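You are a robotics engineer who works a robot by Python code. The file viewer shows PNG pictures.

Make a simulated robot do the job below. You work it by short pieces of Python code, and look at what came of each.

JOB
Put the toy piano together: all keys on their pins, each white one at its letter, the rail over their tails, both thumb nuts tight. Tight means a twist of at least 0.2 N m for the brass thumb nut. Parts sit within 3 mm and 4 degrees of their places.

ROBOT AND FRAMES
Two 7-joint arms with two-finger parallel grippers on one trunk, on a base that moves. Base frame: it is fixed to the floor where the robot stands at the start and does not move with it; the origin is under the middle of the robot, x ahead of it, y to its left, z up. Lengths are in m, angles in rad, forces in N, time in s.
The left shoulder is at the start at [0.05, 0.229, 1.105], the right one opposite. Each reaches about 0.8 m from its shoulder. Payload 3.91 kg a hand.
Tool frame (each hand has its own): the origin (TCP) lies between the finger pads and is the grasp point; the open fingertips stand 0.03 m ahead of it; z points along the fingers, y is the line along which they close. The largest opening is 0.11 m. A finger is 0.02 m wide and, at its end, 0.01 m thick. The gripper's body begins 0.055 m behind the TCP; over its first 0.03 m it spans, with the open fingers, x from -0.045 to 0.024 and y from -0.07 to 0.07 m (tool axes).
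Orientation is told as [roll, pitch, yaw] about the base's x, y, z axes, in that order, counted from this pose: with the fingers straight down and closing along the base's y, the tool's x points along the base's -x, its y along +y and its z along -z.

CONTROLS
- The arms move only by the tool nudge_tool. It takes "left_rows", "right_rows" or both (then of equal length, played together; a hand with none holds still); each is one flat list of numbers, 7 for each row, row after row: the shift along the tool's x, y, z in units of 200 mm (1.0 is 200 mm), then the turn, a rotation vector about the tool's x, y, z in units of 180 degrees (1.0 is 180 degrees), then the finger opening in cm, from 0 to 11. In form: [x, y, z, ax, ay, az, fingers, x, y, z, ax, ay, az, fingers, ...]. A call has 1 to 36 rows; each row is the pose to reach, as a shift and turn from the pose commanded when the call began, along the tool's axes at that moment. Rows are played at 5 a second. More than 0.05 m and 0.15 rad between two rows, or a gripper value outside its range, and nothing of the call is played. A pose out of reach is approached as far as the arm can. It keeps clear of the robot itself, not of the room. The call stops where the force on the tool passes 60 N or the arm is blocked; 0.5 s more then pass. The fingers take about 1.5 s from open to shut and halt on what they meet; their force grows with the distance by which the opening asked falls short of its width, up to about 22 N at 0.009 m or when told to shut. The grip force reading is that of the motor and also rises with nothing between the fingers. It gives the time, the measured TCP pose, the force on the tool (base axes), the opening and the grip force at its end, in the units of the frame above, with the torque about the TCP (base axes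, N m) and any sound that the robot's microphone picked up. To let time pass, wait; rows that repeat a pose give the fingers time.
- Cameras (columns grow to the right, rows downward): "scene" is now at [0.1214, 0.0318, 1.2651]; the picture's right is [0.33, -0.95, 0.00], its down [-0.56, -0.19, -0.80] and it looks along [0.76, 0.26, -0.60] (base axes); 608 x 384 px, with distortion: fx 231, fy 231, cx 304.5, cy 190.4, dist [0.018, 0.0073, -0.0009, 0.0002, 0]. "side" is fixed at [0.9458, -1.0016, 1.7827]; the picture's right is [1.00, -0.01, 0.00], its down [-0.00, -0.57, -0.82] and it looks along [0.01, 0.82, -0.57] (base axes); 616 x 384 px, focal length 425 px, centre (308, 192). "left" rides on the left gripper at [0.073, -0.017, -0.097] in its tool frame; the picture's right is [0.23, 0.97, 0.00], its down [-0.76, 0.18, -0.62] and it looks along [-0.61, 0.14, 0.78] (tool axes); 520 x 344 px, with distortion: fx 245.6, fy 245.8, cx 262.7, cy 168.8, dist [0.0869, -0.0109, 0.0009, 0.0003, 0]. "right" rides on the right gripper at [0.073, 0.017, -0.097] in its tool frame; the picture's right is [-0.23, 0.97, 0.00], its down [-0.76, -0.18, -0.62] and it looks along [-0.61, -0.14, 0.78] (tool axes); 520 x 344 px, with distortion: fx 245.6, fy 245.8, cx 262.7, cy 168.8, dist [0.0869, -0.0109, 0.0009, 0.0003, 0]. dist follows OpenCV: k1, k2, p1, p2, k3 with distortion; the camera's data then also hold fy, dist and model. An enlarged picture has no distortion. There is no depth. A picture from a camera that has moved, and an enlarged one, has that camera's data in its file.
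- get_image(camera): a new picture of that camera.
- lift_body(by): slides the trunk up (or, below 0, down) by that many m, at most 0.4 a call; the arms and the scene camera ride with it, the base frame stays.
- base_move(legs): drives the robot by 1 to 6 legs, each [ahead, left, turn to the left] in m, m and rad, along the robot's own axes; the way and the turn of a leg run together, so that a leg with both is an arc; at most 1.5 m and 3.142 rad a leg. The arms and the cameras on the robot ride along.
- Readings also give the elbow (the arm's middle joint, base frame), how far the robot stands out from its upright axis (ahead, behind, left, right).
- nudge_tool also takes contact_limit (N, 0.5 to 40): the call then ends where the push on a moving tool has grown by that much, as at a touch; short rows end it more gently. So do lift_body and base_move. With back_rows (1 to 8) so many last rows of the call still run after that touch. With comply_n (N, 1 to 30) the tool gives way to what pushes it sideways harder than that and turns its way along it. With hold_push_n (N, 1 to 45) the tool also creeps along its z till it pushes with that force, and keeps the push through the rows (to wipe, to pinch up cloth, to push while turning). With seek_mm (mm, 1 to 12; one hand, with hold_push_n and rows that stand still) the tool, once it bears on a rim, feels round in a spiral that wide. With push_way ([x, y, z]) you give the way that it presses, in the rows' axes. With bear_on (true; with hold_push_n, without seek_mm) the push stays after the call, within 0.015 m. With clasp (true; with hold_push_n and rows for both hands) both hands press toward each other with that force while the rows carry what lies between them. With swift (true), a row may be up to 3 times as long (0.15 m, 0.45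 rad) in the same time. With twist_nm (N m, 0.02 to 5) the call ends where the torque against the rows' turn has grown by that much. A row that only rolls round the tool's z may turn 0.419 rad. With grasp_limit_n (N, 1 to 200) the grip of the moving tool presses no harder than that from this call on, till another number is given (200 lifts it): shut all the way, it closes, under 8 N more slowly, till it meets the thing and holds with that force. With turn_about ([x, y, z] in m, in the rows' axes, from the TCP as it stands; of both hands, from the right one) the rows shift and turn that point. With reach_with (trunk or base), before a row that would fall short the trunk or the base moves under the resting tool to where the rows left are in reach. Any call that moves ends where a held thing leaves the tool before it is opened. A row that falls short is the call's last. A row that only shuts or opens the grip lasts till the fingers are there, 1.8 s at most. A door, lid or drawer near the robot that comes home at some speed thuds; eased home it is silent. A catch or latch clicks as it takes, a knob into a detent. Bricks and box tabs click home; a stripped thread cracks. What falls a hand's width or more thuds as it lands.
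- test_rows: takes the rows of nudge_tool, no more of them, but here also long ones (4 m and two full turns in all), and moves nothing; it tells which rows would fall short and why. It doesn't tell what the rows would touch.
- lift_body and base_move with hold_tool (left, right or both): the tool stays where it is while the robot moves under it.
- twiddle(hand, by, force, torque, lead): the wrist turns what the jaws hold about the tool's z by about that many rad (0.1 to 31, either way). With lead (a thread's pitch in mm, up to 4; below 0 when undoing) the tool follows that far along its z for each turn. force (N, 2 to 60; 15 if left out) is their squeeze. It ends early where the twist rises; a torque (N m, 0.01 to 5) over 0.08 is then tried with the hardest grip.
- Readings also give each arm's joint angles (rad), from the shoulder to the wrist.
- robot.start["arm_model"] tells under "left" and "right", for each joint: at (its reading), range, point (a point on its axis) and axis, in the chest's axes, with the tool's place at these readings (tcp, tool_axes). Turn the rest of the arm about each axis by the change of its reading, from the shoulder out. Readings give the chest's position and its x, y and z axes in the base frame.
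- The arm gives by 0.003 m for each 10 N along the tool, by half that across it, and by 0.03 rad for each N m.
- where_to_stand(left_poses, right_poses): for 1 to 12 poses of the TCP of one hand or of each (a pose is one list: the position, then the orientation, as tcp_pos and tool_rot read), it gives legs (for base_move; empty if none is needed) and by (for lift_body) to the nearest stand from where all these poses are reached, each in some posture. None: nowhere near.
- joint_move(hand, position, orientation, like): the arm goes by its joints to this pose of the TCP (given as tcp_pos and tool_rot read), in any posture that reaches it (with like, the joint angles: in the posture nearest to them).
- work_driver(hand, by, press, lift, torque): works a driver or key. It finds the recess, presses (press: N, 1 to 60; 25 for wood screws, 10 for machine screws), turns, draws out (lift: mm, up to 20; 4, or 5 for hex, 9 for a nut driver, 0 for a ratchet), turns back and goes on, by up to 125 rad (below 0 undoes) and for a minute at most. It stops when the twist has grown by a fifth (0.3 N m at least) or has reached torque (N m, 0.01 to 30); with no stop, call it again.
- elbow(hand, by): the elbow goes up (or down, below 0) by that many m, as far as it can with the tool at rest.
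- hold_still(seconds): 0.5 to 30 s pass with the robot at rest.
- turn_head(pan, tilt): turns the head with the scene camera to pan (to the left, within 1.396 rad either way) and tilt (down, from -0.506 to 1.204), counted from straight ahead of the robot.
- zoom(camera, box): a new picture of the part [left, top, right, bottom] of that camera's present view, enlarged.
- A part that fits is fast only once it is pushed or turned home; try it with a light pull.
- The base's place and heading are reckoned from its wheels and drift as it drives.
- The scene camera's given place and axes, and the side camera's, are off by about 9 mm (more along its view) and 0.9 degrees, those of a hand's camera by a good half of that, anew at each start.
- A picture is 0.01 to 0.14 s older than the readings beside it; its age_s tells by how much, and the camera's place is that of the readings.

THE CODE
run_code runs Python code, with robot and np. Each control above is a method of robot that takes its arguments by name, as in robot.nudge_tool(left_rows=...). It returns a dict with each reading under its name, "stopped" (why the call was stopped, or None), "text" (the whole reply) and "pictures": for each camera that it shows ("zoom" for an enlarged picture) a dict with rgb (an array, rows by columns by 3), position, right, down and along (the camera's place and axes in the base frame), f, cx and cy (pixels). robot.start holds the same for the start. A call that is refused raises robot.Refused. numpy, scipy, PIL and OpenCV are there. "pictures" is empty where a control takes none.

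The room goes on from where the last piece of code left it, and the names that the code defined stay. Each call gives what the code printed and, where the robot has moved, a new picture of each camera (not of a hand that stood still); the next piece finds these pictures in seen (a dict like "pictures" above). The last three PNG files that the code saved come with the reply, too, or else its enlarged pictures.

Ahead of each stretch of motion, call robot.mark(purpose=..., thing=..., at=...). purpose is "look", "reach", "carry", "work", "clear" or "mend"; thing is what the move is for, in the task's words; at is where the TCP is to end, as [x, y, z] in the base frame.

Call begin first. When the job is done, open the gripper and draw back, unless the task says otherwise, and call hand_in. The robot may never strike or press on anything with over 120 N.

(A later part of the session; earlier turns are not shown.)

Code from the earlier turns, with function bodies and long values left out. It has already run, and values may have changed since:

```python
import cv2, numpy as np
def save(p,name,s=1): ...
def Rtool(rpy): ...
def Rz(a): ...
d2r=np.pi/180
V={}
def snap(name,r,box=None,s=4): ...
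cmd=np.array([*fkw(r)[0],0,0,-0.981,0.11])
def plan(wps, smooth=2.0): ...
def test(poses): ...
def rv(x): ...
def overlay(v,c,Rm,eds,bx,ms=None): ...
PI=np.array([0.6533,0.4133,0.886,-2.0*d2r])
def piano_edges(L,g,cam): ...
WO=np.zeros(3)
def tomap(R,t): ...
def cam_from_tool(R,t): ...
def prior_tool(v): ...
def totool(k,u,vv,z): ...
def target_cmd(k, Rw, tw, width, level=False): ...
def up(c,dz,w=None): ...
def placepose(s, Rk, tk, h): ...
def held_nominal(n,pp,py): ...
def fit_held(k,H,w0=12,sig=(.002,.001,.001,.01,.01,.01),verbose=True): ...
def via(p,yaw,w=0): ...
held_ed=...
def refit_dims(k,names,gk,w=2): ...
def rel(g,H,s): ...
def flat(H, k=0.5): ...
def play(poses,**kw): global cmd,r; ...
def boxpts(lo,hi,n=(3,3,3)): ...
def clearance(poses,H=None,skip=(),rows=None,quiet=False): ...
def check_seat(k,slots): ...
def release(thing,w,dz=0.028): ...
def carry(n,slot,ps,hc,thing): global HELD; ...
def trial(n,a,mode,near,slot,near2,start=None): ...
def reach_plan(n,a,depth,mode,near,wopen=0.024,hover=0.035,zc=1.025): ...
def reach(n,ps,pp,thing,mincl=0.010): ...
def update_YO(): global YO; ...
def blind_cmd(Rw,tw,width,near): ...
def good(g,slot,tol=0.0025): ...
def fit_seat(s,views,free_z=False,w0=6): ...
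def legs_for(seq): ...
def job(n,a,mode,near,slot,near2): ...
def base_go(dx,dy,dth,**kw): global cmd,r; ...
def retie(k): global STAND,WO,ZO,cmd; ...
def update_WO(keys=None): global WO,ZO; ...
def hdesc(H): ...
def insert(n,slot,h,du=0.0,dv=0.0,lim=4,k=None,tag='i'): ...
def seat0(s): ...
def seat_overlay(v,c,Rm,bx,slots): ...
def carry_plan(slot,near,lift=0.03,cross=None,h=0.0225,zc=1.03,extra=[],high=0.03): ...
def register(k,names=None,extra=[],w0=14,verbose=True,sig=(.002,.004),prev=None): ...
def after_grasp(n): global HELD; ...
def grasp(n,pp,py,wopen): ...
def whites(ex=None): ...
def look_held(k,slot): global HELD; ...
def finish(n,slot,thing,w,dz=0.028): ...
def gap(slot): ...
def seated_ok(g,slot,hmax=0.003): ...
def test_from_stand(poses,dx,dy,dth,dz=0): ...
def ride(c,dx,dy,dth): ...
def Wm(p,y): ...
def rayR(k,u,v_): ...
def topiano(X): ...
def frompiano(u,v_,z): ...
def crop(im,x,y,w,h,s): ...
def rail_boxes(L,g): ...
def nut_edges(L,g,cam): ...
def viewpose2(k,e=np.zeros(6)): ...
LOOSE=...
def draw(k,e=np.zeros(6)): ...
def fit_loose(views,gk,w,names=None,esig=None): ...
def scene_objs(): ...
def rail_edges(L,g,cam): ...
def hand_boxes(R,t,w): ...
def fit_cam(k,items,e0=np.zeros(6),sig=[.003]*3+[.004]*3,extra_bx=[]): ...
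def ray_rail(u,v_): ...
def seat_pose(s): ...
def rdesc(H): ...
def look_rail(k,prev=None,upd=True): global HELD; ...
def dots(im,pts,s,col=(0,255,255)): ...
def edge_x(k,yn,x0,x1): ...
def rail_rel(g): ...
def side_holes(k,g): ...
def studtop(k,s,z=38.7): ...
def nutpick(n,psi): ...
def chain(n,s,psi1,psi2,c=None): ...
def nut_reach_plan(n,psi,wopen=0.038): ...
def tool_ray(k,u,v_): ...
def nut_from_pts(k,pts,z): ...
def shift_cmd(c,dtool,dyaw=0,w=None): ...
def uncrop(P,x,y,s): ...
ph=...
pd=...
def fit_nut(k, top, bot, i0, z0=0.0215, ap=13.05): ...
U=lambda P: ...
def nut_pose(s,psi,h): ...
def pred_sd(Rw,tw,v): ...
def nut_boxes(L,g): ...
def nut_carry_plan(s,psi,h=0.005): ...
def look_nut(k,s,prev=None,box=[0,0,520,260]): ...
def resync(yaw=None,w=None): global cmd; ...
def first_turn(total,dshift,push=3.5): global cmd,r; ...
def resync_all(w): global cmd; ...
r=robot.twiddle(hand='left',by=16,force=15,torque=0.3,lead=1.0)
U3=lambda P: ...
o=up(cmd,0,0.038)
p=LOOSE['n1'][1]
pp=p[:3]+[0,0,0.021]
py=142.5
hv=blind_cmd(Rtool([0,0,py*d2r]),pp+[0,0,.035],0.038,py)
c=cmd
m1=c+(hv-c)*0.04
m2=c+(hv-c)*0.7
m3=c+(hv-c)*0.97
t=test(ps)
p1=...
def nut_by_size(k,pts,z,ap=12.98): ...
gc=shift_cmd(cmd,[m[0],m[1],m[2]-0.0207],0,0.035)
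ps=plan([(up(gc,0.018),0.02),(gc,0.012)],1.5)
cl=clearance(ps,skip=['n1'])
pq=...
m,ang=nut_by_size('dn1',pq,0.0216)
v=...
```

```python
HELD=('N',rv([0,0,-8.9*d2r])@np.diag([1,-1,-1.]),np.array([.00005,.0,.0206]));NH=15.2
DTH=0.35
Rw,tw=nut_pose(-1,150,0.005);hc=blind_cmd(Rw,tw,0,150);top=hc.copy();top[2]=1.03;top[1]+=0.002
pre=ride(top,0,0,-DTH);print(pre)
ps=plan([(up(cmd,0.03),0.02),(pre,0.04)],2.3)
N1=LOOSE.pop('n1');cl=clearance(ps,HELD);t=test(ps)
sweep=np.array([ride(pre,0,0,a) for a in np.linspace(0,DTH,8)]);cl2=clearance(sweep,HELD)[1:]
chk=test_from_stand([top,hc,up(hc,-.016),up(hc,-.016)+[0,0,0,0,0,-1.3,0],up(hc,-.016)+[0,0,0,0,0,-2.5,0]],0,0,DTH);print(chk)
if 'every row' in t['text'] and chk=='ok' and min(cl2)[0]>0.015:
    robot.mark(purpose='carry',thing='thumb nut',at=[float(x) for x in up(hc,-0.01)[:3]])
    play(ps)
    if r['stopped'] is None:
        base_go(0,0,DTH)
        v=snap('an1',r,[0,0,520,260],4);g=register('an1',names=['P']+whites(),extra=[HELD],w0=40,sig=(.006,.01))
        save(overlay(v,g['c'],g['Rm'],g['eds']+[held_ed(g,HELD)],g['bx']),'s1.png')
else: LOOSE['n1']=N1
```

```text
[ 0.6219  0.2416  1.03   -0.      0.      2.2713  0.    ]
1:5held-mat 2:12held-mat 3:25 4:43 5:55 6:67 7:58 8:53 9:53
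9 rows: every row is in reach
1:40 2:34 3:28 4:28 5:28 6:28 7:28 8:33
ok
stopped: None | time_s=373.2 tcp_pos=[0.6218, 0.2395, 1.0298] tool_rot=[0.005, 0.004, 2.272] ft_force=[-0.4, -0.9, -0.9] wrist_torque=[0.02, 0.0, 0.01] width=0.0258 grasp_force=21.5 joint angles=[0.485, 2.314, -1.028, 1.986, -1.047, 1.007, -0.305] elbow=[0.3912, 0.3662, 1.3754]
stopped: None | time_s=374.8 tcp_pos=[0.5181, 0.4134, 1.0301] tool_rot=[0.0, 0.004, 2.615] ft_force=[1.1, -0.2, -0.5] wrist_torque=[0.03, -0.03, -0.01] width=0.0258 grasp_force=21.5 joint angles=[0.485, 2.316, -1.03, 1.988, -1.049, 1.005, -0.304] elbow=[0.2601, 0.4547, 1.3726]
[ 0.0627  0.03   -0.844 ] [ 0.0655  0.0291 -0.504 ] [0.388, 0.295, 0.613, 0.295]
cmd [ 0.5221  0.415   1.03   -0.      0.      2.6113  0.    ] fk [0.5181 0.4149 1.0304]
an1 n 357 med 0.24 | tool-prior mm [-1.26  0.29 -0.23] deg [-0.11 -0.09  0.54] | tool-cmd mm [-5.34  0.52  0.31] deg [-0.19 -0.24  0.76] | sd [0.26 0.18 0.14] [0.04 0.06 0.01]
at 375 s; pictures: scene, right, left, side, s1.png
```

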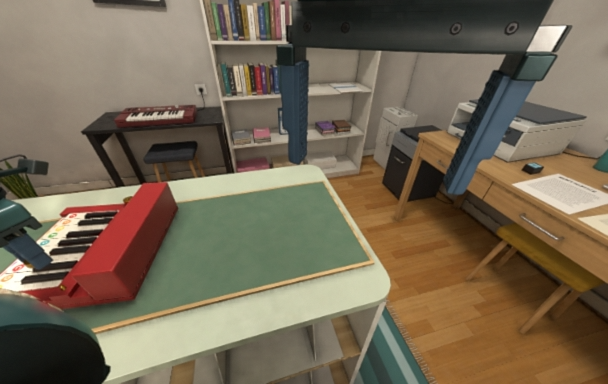

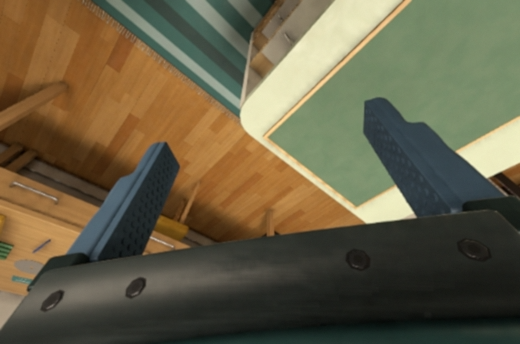

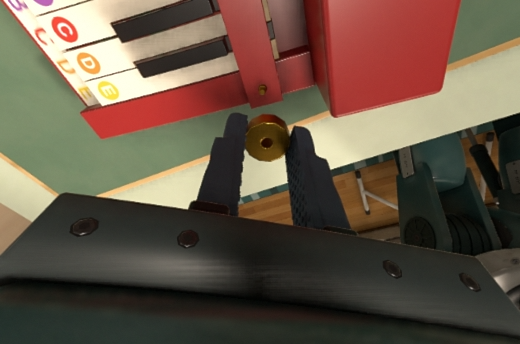

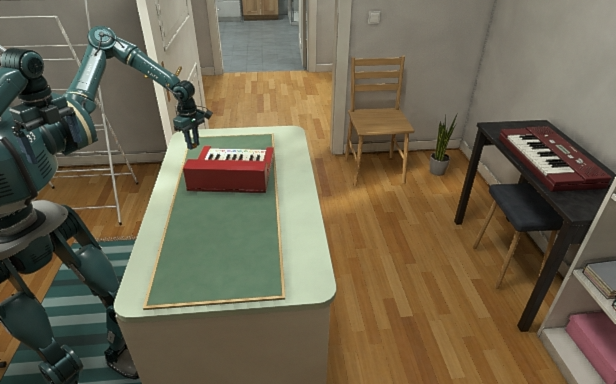

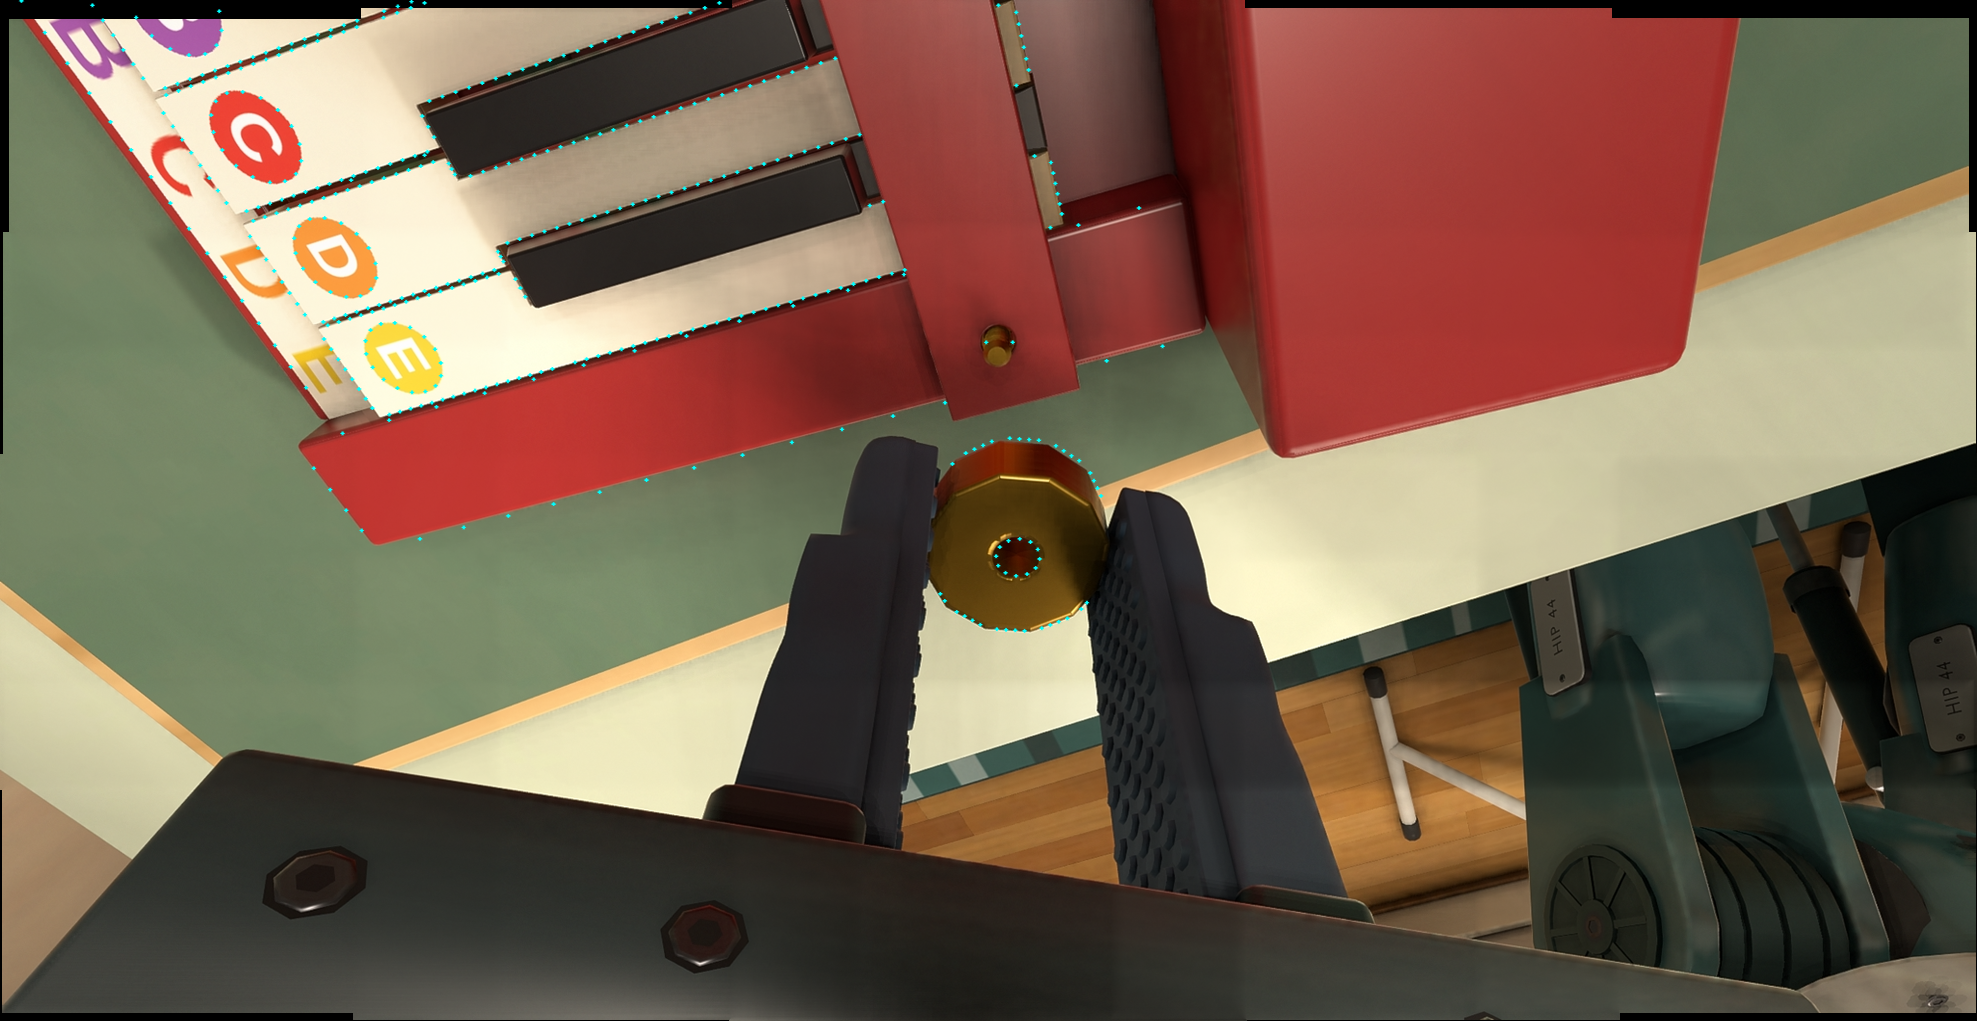

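```python
retie('an1')
Rw,tw=nut_pose(-1,150,0.004);hc=target_cmd('an1',Rw,tw,0);print(hc-cmd)
ps=plan([(up(hc,0.03),0.028),(hc,0.02)],1.8);cl=clearance(ps,HELD);t=test(ps)
if 'every row' in t['text'] and min(cl)[0]>0.003:
    play(ps);g=look_nut('pn1',-1)
```

```text
WO [ 0.0019 -0.0012  0.0001]
[-0.0013  0.003  -0.0639  0.0033  0.0042  0.0016  0.    ]
1:34 2:27 3:22 4:13held-stud 5:8held-stud
5 rows: every row is in reach
stopped: None | time_s=376.2 tcp_pos=[0.5172, 0.4179, 0.9669] tool_rot=[0.0, 0.004, 2.616] ft_force=[0.4, -0.4, -1.3] wrist_torque=[0.02, -0.02, 0.03] width=0.0258 grasp_force=22.1 joint angles=[0.422, 2.204, -1.126, 1.983, -1.157, 0.843, -0.248] elbow=[0.2926, 0.463, 1.3509]
pn1 n 290 med 0.2 | tool-prior mm [ 0.33 -0.11 -0.75] deg [0.02 0.18 0.02] | tool-cmd mm [ 0.84 -0.06  0.74] deg [-0.28 -0.16  0.15] | sd [0.22 0.12 0.12] [0.04 0.08 0.01]
tool axis at nut level vs stud [ 0.77 -0.06 52.42] lean deg [-0.07 -0.09]
nut bottom vs stud tip [ 0.8  -0.09  4.42]
at 376 s; pictures: scene, left, side, s1.png
```

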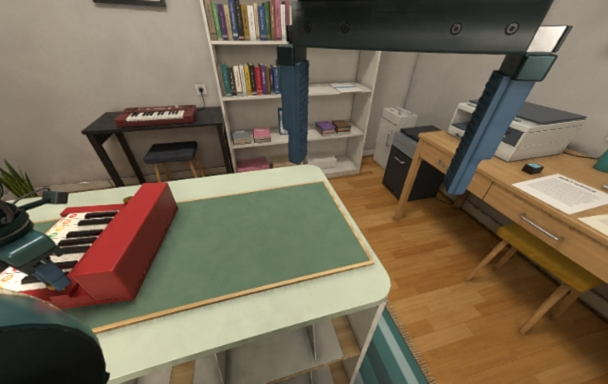

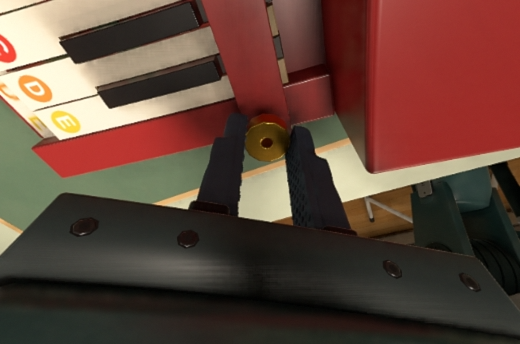

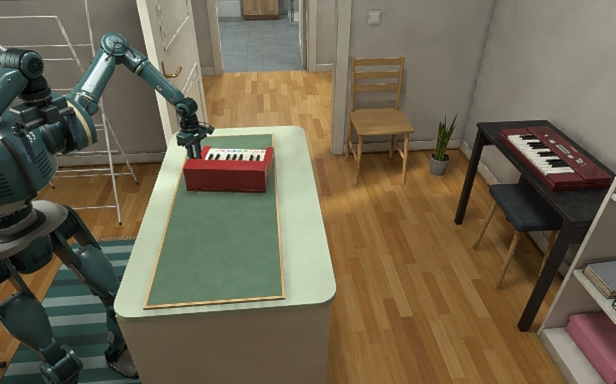

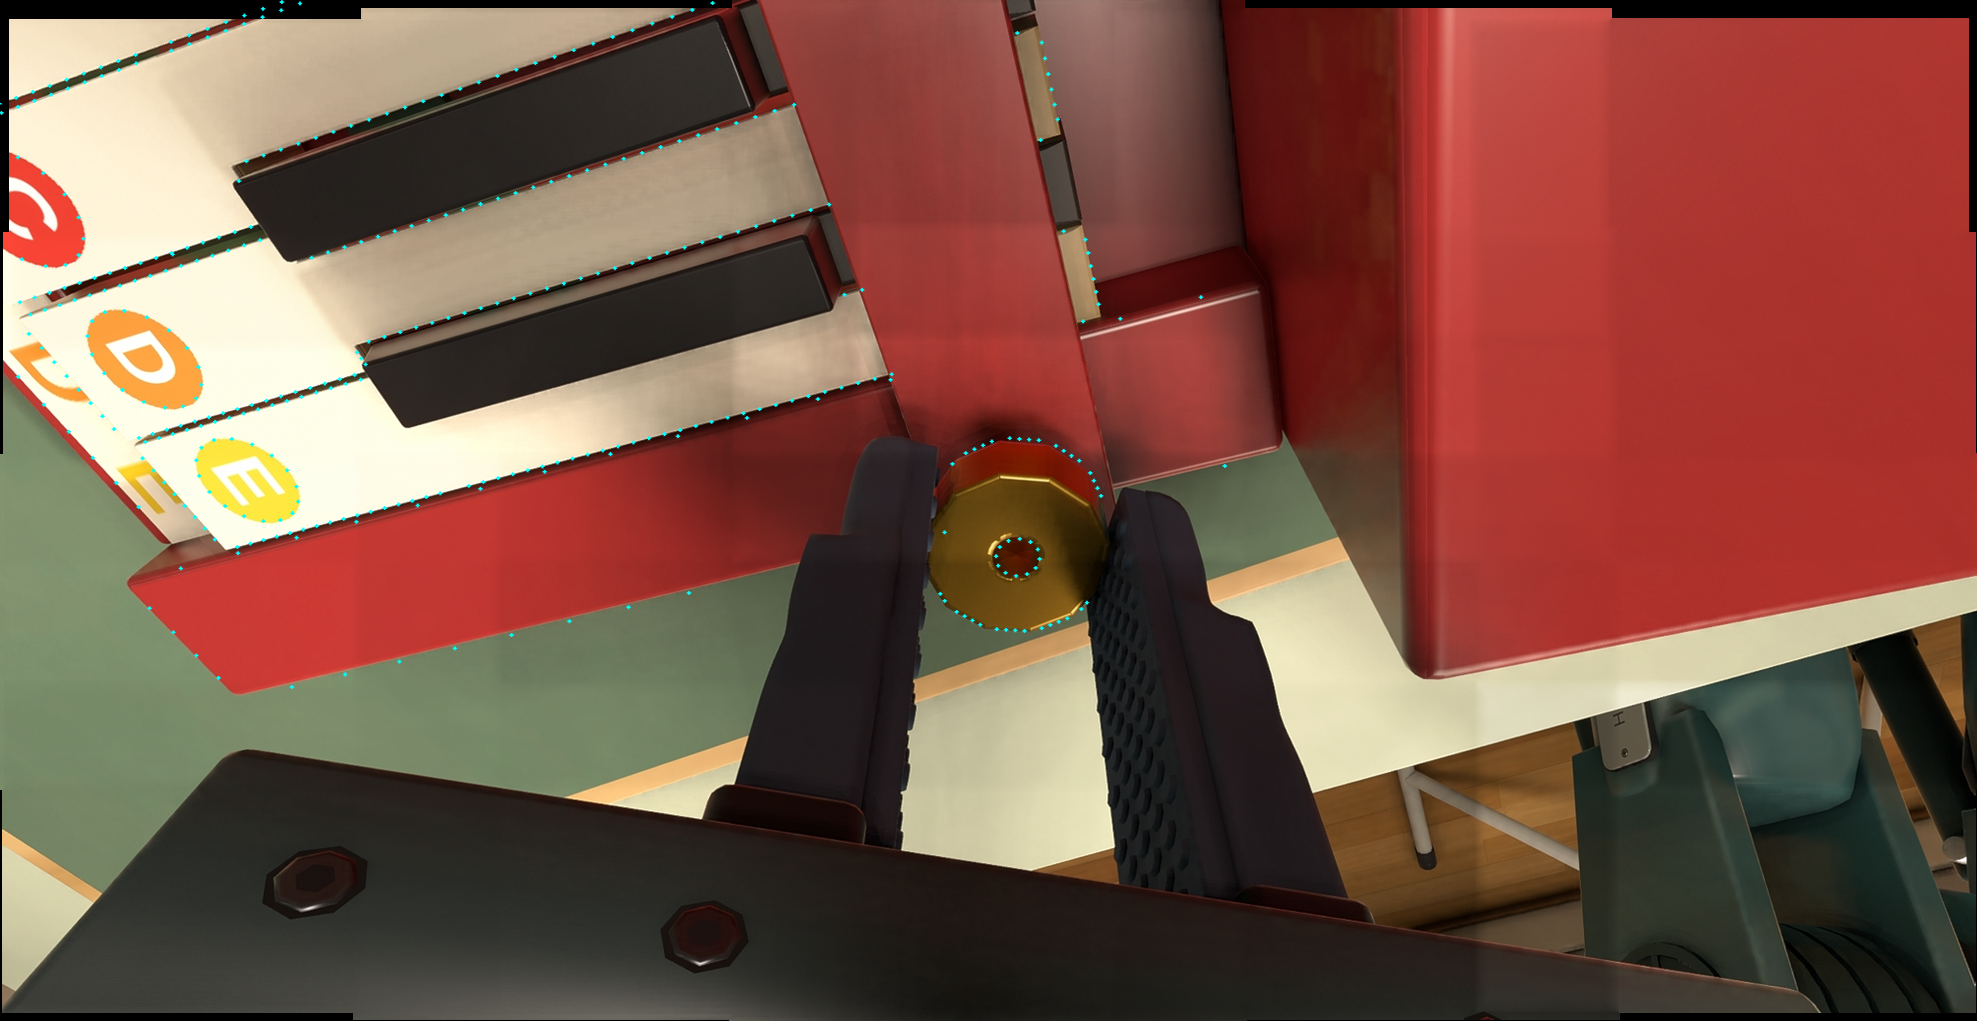

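```python
sc=cmd.copy();sc[:3]+=Rz(PI[3]-WO[2])@np.array([-0.00075,0.0001,-0.0044])
play(np.array([up(sc,x) for x in (0.0035,0.0015,0,-0.002,-0.004,-0.0055,-0.007)]),contact_limit=3)
print(cmd-sc)
g=look_nut('in1',-1,prev='pn1');print(r["left joints allow a turn about the tool's z of"])
```

```text
!! time_s: 378.1
stopped: stopped in row 7 (left hand): the force on the tool changed by as much as was asked; the commanded pose now lies on the row's line, as far along as the tool got | time_s=378.1 tcp_pos=[0.5163, 0.4188, 0.9581] tool_rot=[0.0, -0.002, 2.616] ft_force=[0.8, 0.1, 0.7] wrist_torque=[0.07, -0.11, 0.01] width=0.0258 grasp_force=22.3 joint angles=[0.407, 2.183, -1.133, 1.977, -1.176, 0.826, -0.234] elbow=[0.2966, 0.4647, 1.3469]
[ 0.      0.     -0.0039  0.      0.      0.      0.    ]
in1 n 273 med 0.18 | tool-prior mm [ 0.51 -0.04 -0.86] deg [ 0.07  0.24 -0.03] | tool-cmd mm [ 1.32 -0.09 -0.25] deg [-0.14  0.08  0.13] | sd [0.2  0.1  0.11] [0.03 0.08 0.01]
tool axis at nut level vs stud [ 0.37  0.1  43.15] lean deg [-0.33  0.04]
nut bottom vs stud tip [ 0.37  0.08 -4.85]
[2.793, -4.363]
at 378 s; pictures: scene, left, side, s1.png
```

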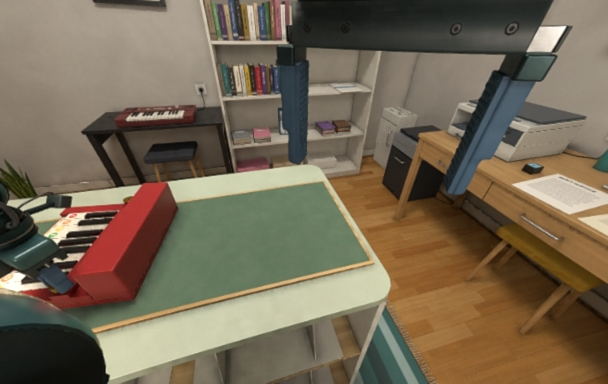

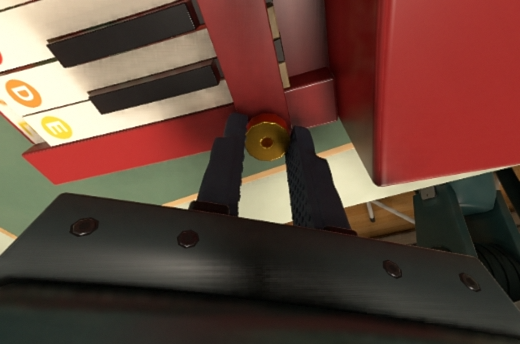

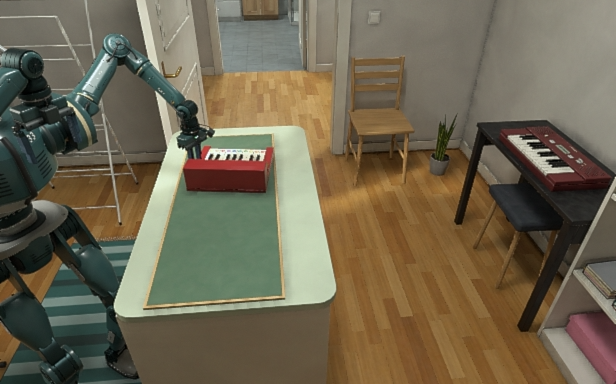

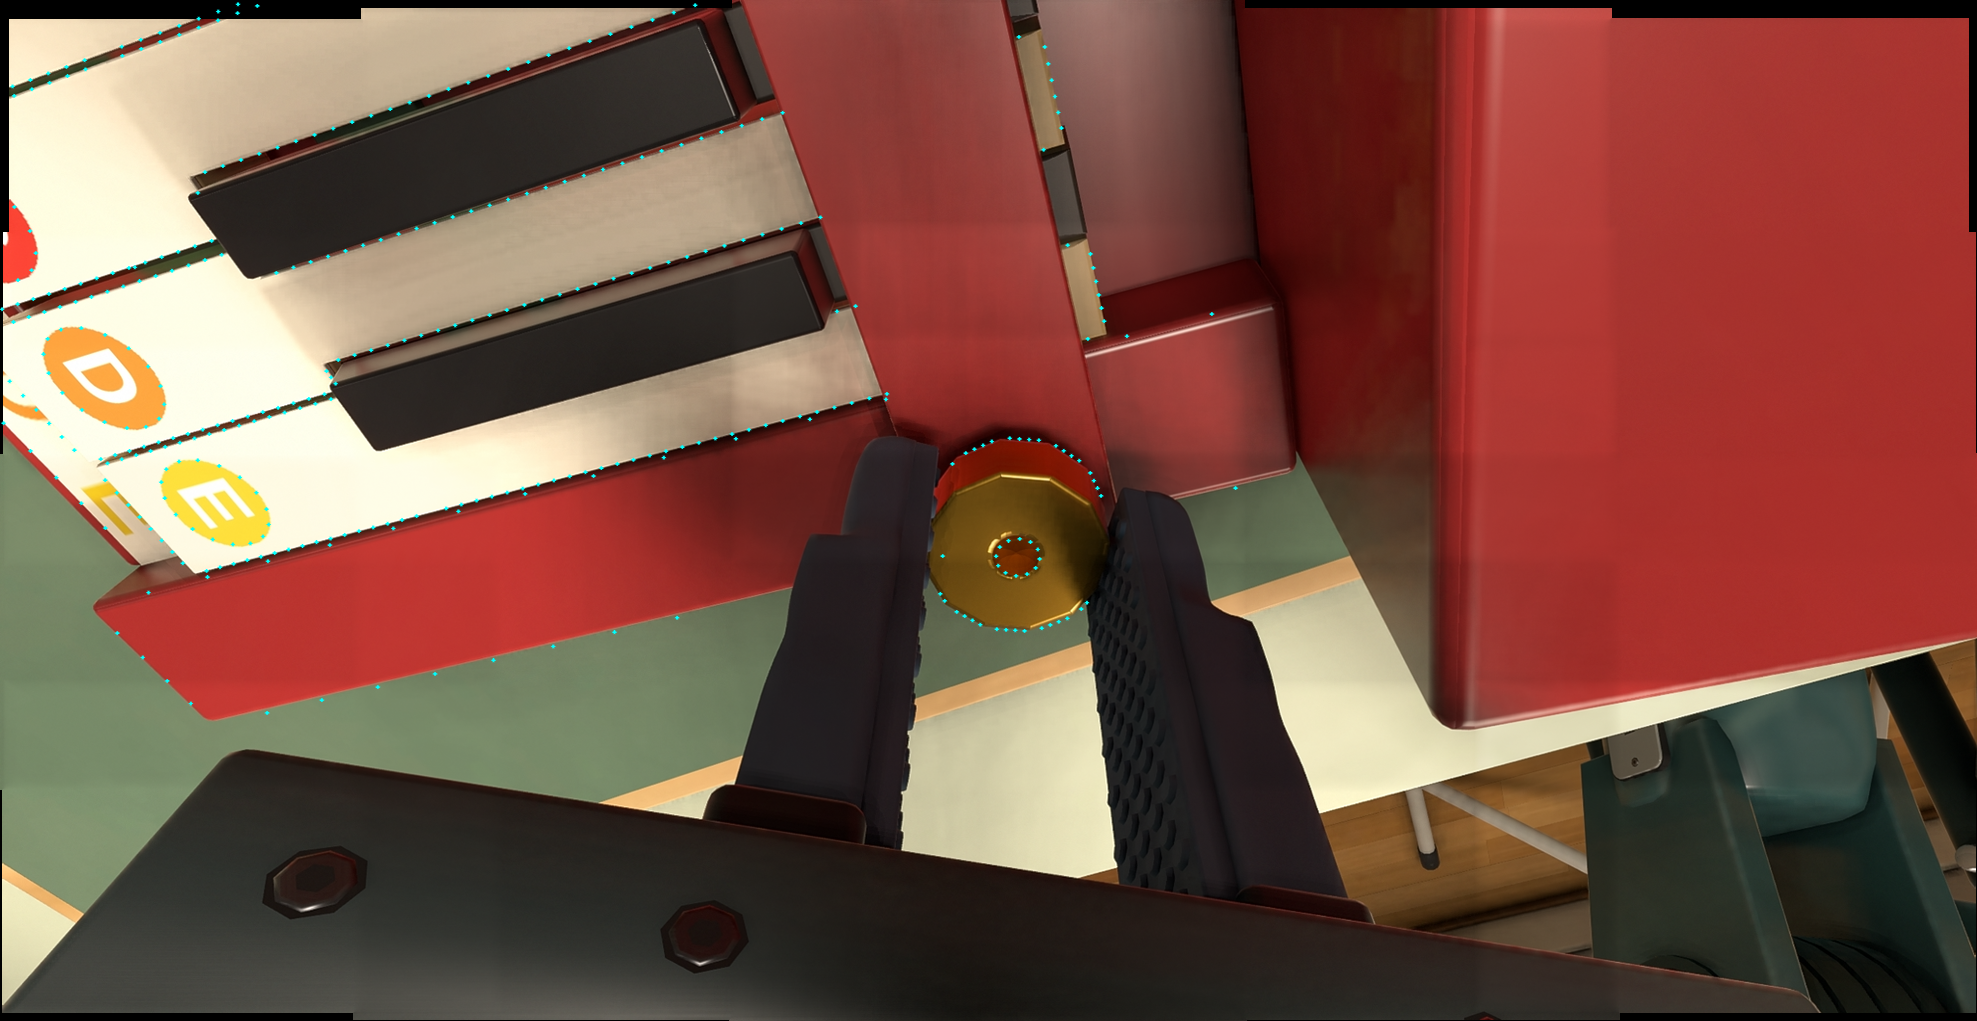

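```python
robot.mark(purpose='work',thing='thumb nut',at=[float(x) for x in r['left_tcp_pos']])
first_turn(2.55,[-0.00015,0,0])
g=look_nut('tn1',-1)
```

```text
stopped: None | time_s=380.4 tcp_pos=[0.518, 0.4182, 0.9569] tool_rot=[0.004, -0.001, 0.059] ft_force=[2.1, 1.7, 3.3] wrist_torque=[-0.1, -0.04, 0.01] width=0.0258 grasp_force=21.7 joint angles=[0.686, 2.122, -1.253, 1.981, -1.33, 0.983, -2.716] elbow=[0.2736, 0.4889, 1.3094]
head pan, tilt: [0.332, 0.639]
tn1 n 200 med 0.15 | tool-prior mm [ 0.08  0.81 -0.01] deg [-0.18  0.04  0.6 ] | tool-cmd mm [0.53 0.7  1.37] deg [-0.15 -0.29  0.41] | sd [0.15 0.31 0.38] [0.04 0.09 0.04]
tool axis at nut level vs stud [-0.32  0.84 42.79] lean deg [0.04 0.04]
nut bottom vs stud tip [-0.37  0.84 -5.21]
at 380 s; pictures: scene, left, side, s1.png
```

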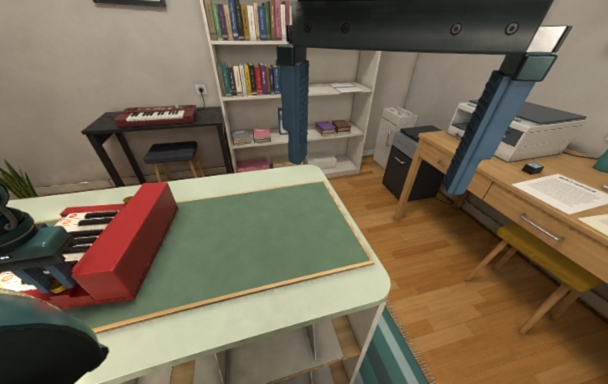

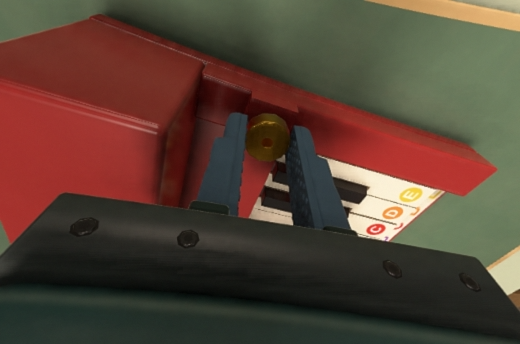

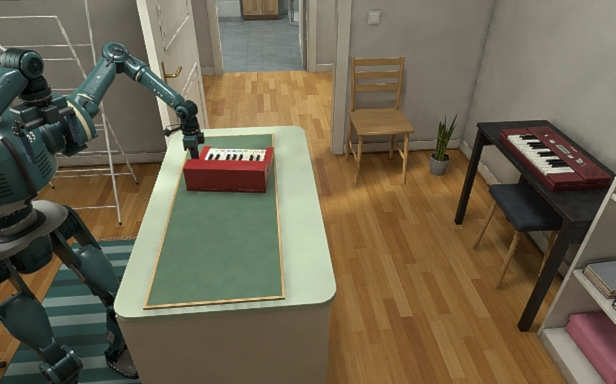

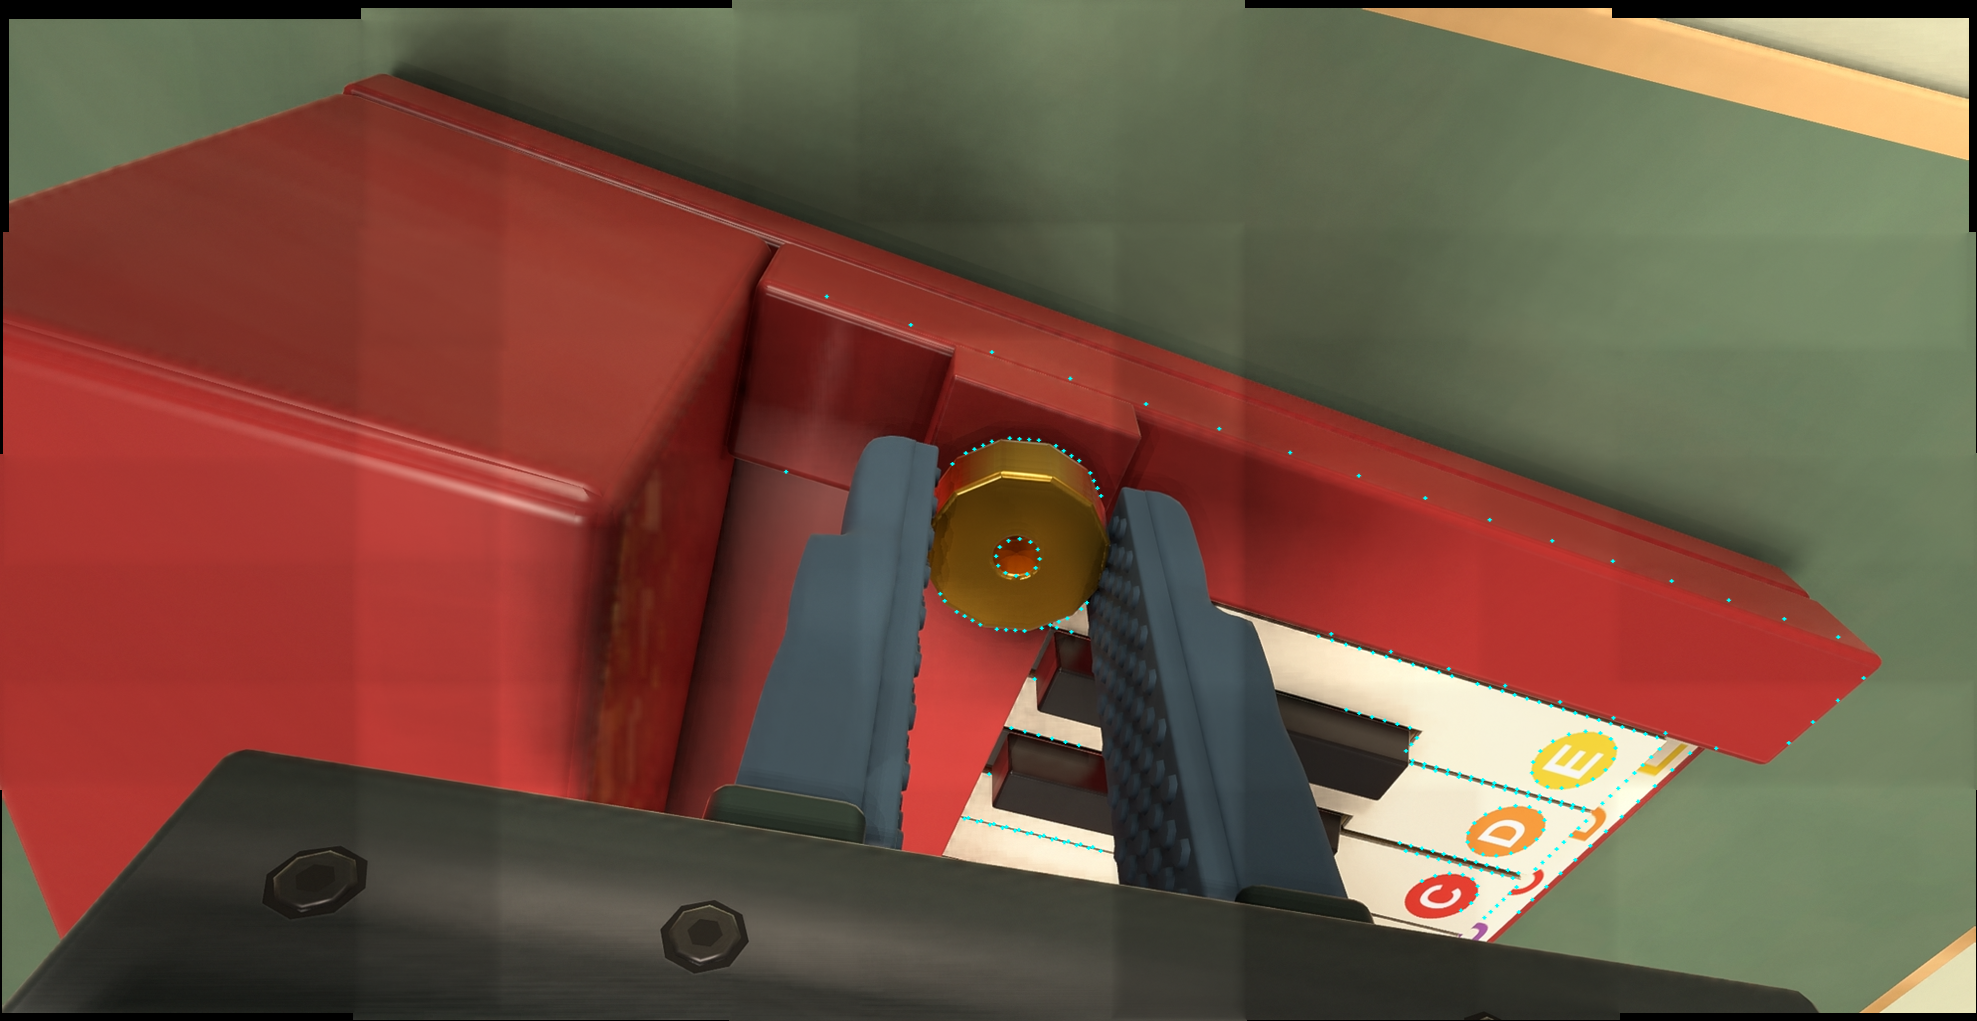

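```python
r=robot.twiddle(hand='left',by=31,force=15,torque=0.3,lead=1.0)
print('\n'.join(l for l in r['text'].split('\n') if not l.startswith('right')))
resync_all(r['left_width']);HN1=HELD;HELD=None
g=look_nut('un1',-1)
v=snap('vn1',r,[200,70,340,190],6);save(np.hstack([crop(v['rgb'],245,230,330,345,3),crop(V['xn2']['rgb'],245,230,330,345,3)]),'s2.png')
```

```text
time_s: 445.1
left_tcp_pos: [0.5152, 0.4168, 0.953]
left_tool_rot: [0.004, -0.014, 0.228]
left_ft_force: [0.0, 0.1, 0.3]
left_mean force: [-0.09, 0.0, -0.14]
left_wrist_torque: [0.0, 0.02, -0.03]
left_width: 0.0407
left_grasp_force: 0.1
left_joint angles: [0.579, 2.143, -1.22, 1.991, -1.302, 0.897, -2.553]
left_elbow: [0.2812, 0.4819, 1.3211]
trunk travel left (down, up): [-0.412, 0.091]
robot x, y, heading: [0.0655, 0.0292, -0.504]
stands out: [0.388, 0.295, 0.615, 0.295]
chest position: [0.0637, 0.0303, 1.1924]
chest axes: [[0.8757, -0.4829, 0.0], [0.4829, 0.8757, 0.0], [0.0, 0.0, 1.0]]
head pan, tilt: [0.332, 0.639]
fingers rolled: 18.675
strokes: 7
un1 n 94 med 0.16 | tool-prior mm [-0.66  0.85 -0.47] deg [-0.11  0.08 -0.16] | tool-cmd mm [0.15 1.11 0.9 ] deg [ 0.12 -0.96 -0.06] | sd [0.21 0.71 0.59] [0.09 0.14 0.06]
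tool axis at nut level vs stud [-1.07  0.86 38.26] lean deg [0.71 0.33]
at 445 s; pictures: scene, left, side, s1.png, s2.png
```

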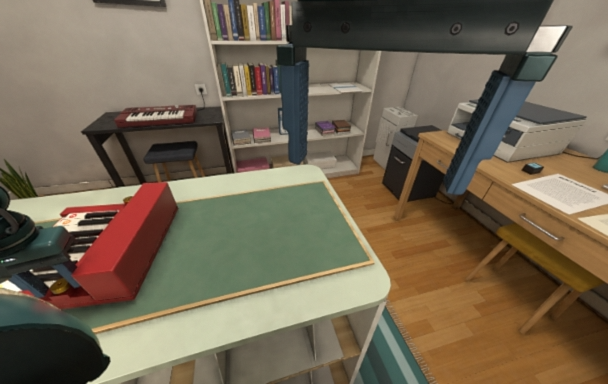

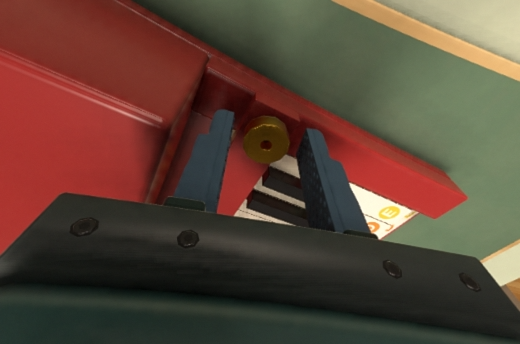

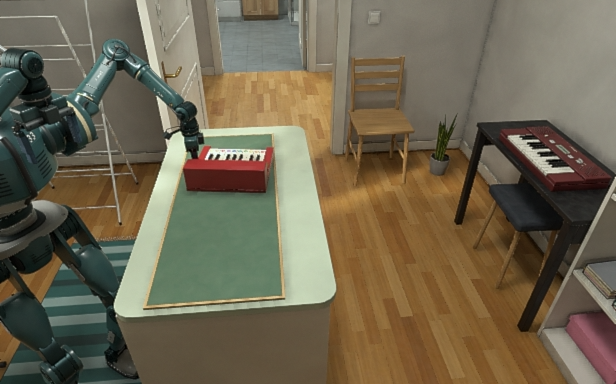

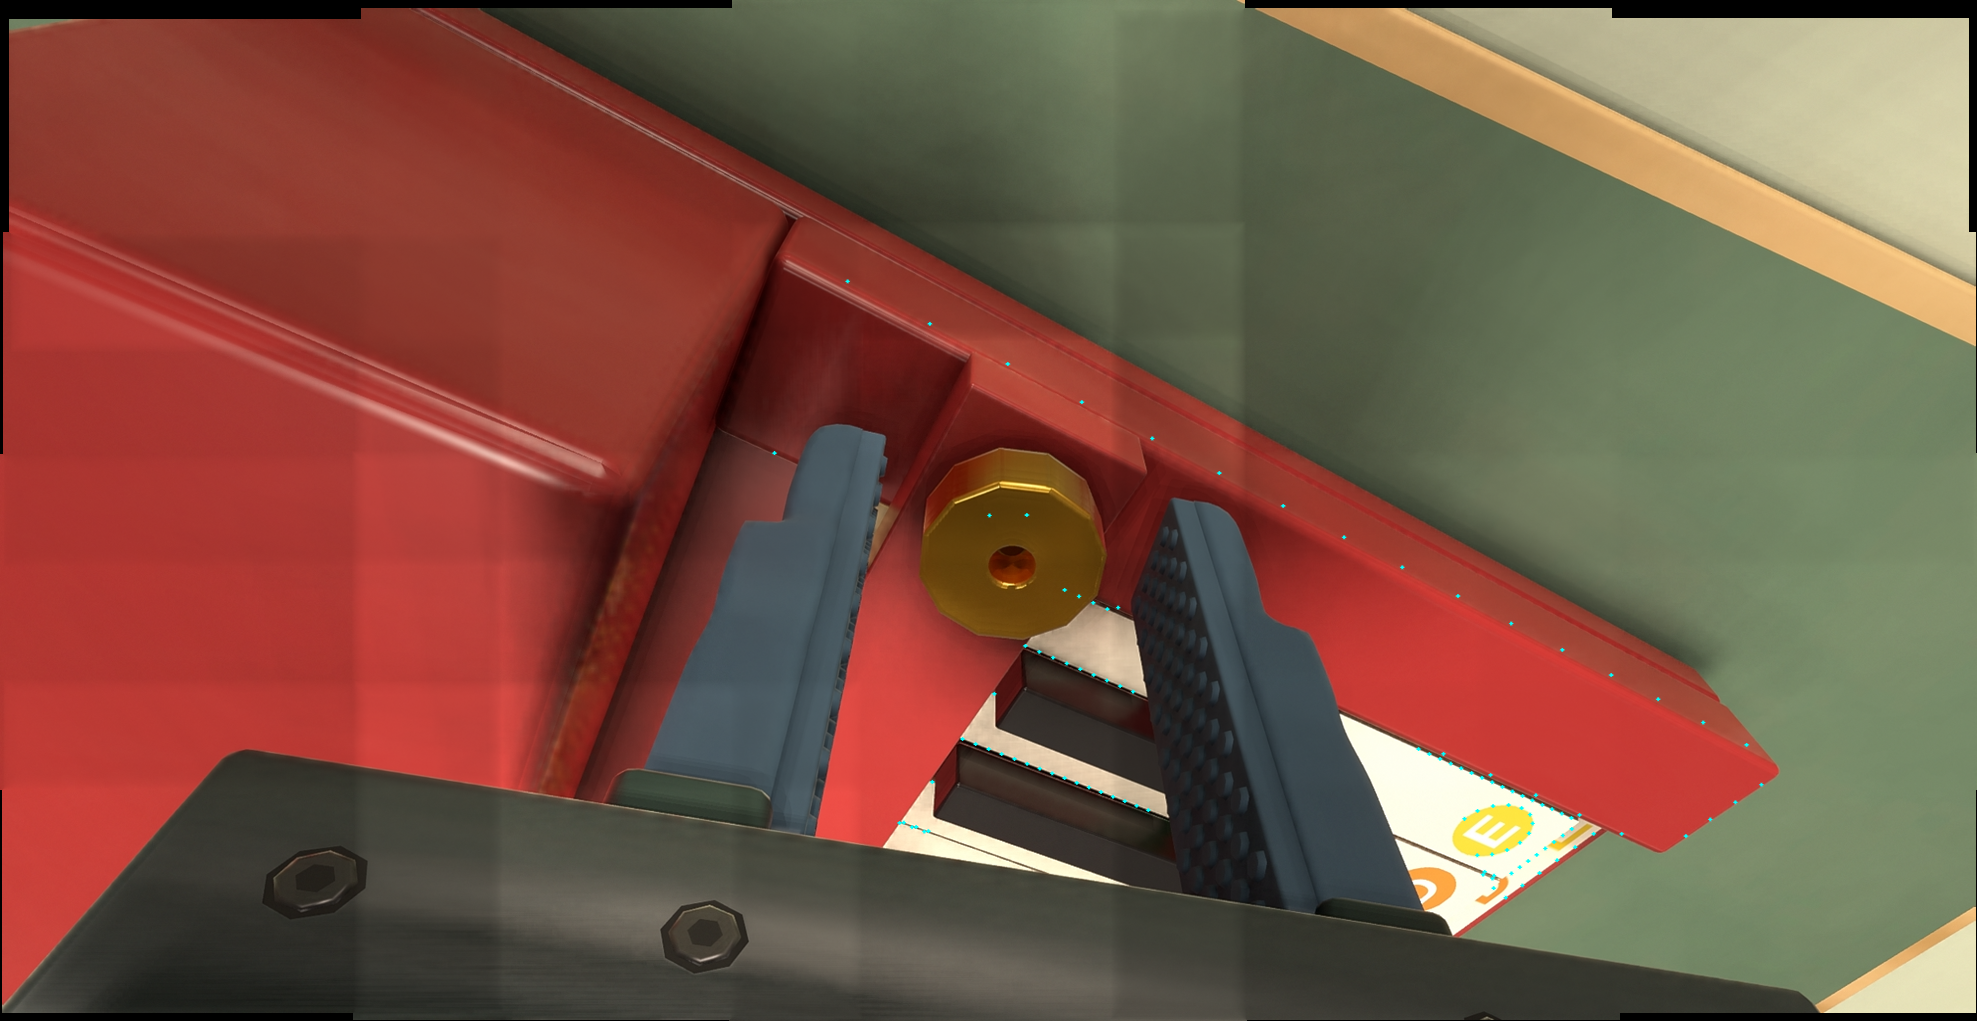

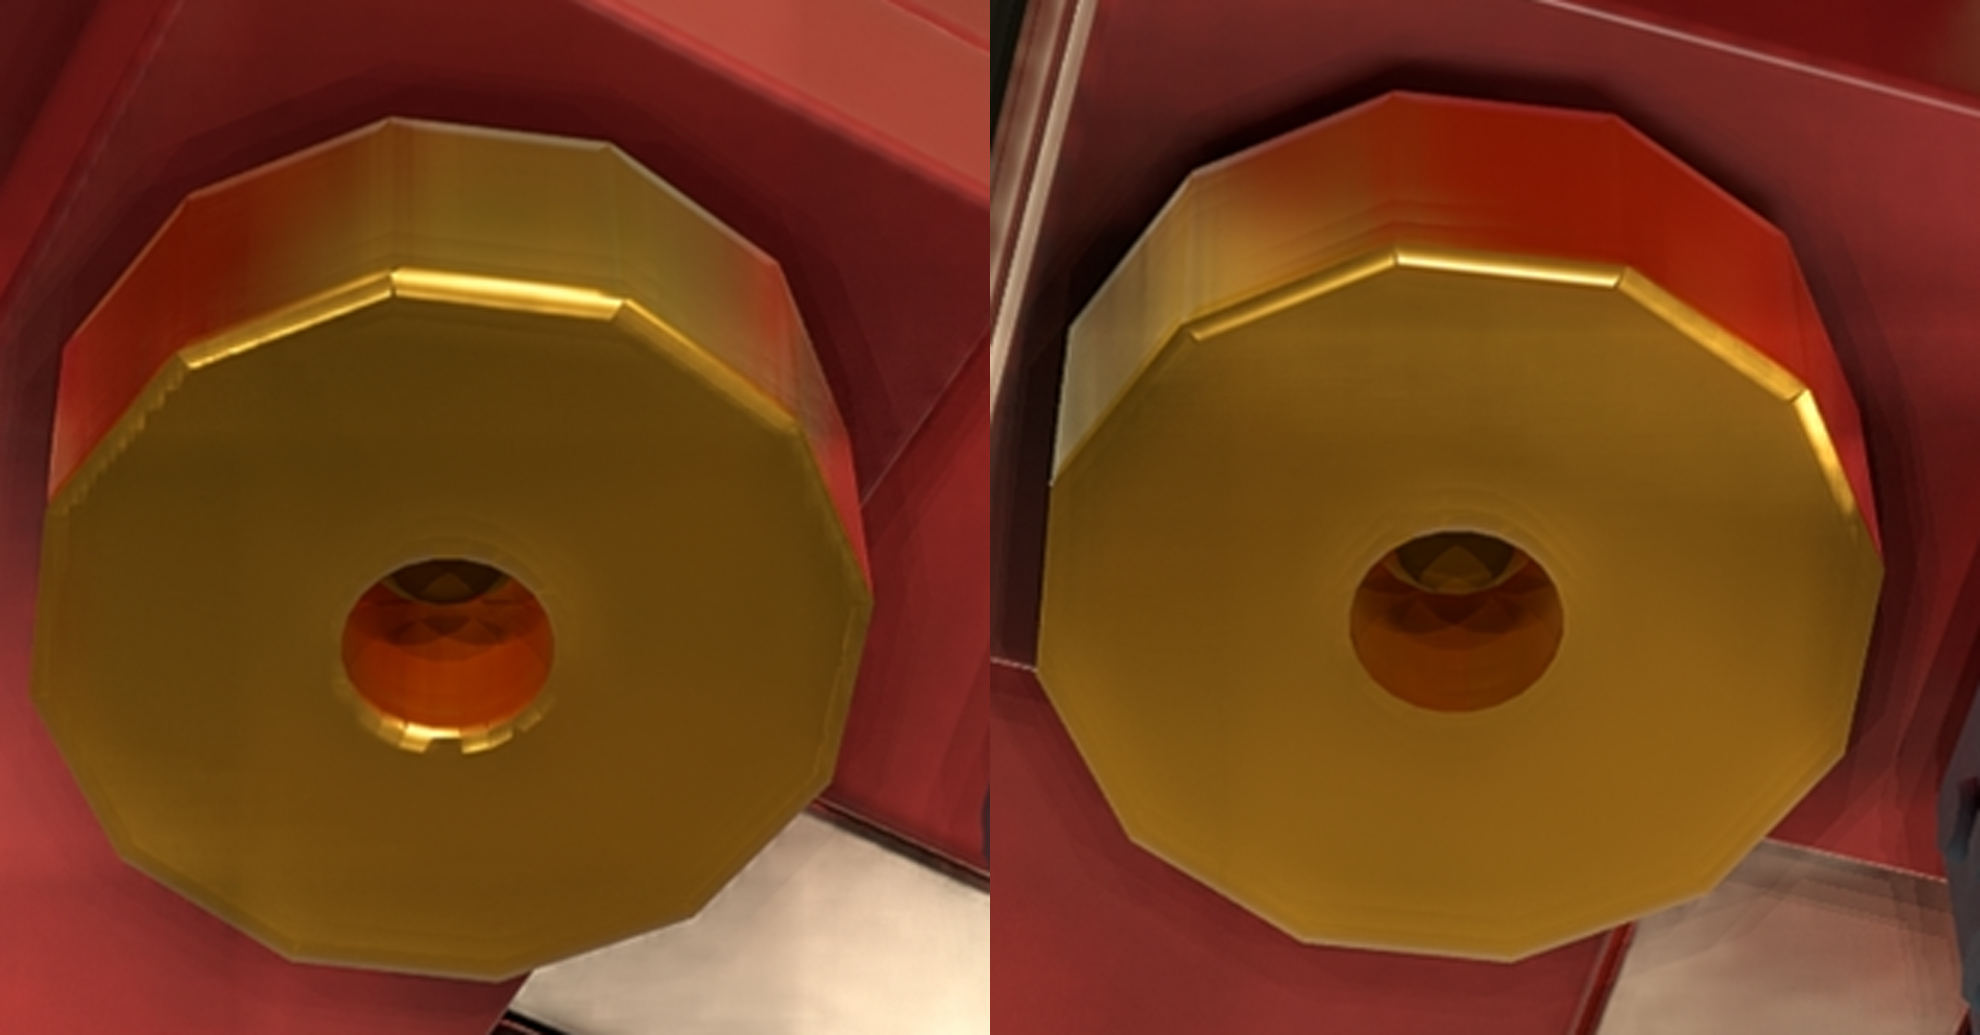

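```python
r=robot.twiddle(hand='left',by=16,force=15,torque=0.3,lead=1.0)
print('\n'.join(l for l in r['text'].split('\n') if not l.startswith('right')))
resync_all(r['left_width'])
g=look_nut('wn1',-1)
v=snap('xn1',r,[200,70,340,190],6);save(np.hstack([crop(v['rgb'],245,230,330,345,3),crop(V['xn2']['rgb'],245,230,330,345,3)]),'s2.png')
```

```text
time_s: 506.6
left_tcp_pos: [0.5162, 0.4178, 0.951]
left_tool_rot: [-0.003, -0.018, 0.234]
left_ft_force: [0.1, -0.1, -0.4]
left_mean force: [0.28, -0.13, 0.23]
left_wrist_torque: [-0.01, 0.02, 0.01]
left_width: 0.0404
left_grasp_force: 0.0
left_joint angles: [0.578, 2.143, -1.223, 1.986, -1.292, 0.887, -2.56]
left_elbow: [0.2812, 0.4819, 1.3211]
trunk travel left (down, up): [-0.412, 0.091]
robot x, y, heading: [0.0655, 0.0292, -0.504]
stands out: [0.388, 0.295, 0.616, 0.295]
chest position: [0.0637, 0.0303, 1.1924]
chest axes: [[0.8757, -0.4829, 0.0], [0.4829, 0.8757, 0.0], [0.0, 0.0, 1.0]]
head pan, tilt: [0.332, 0.639]
fingers rolled: 15.708
strokes: 6
wn1 n 98 med 0.14 | tool-prior mm [ 0.15  0.72 -0.51] deg [-0.11  0.08 -0.12] | tool-cmd mm [0.03 0.93 1.53] deg [-0.31 -1.26 -0.13] | sd [0.19 0.66 0.57] [0.08 0.14 0.06]
tool axis at nut level vs stud [ 0.06  1.17 37.68] lean deg [ 1.02 -0.09]
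at 507 s; pictures: scene, side, s1.png, s2.png
```

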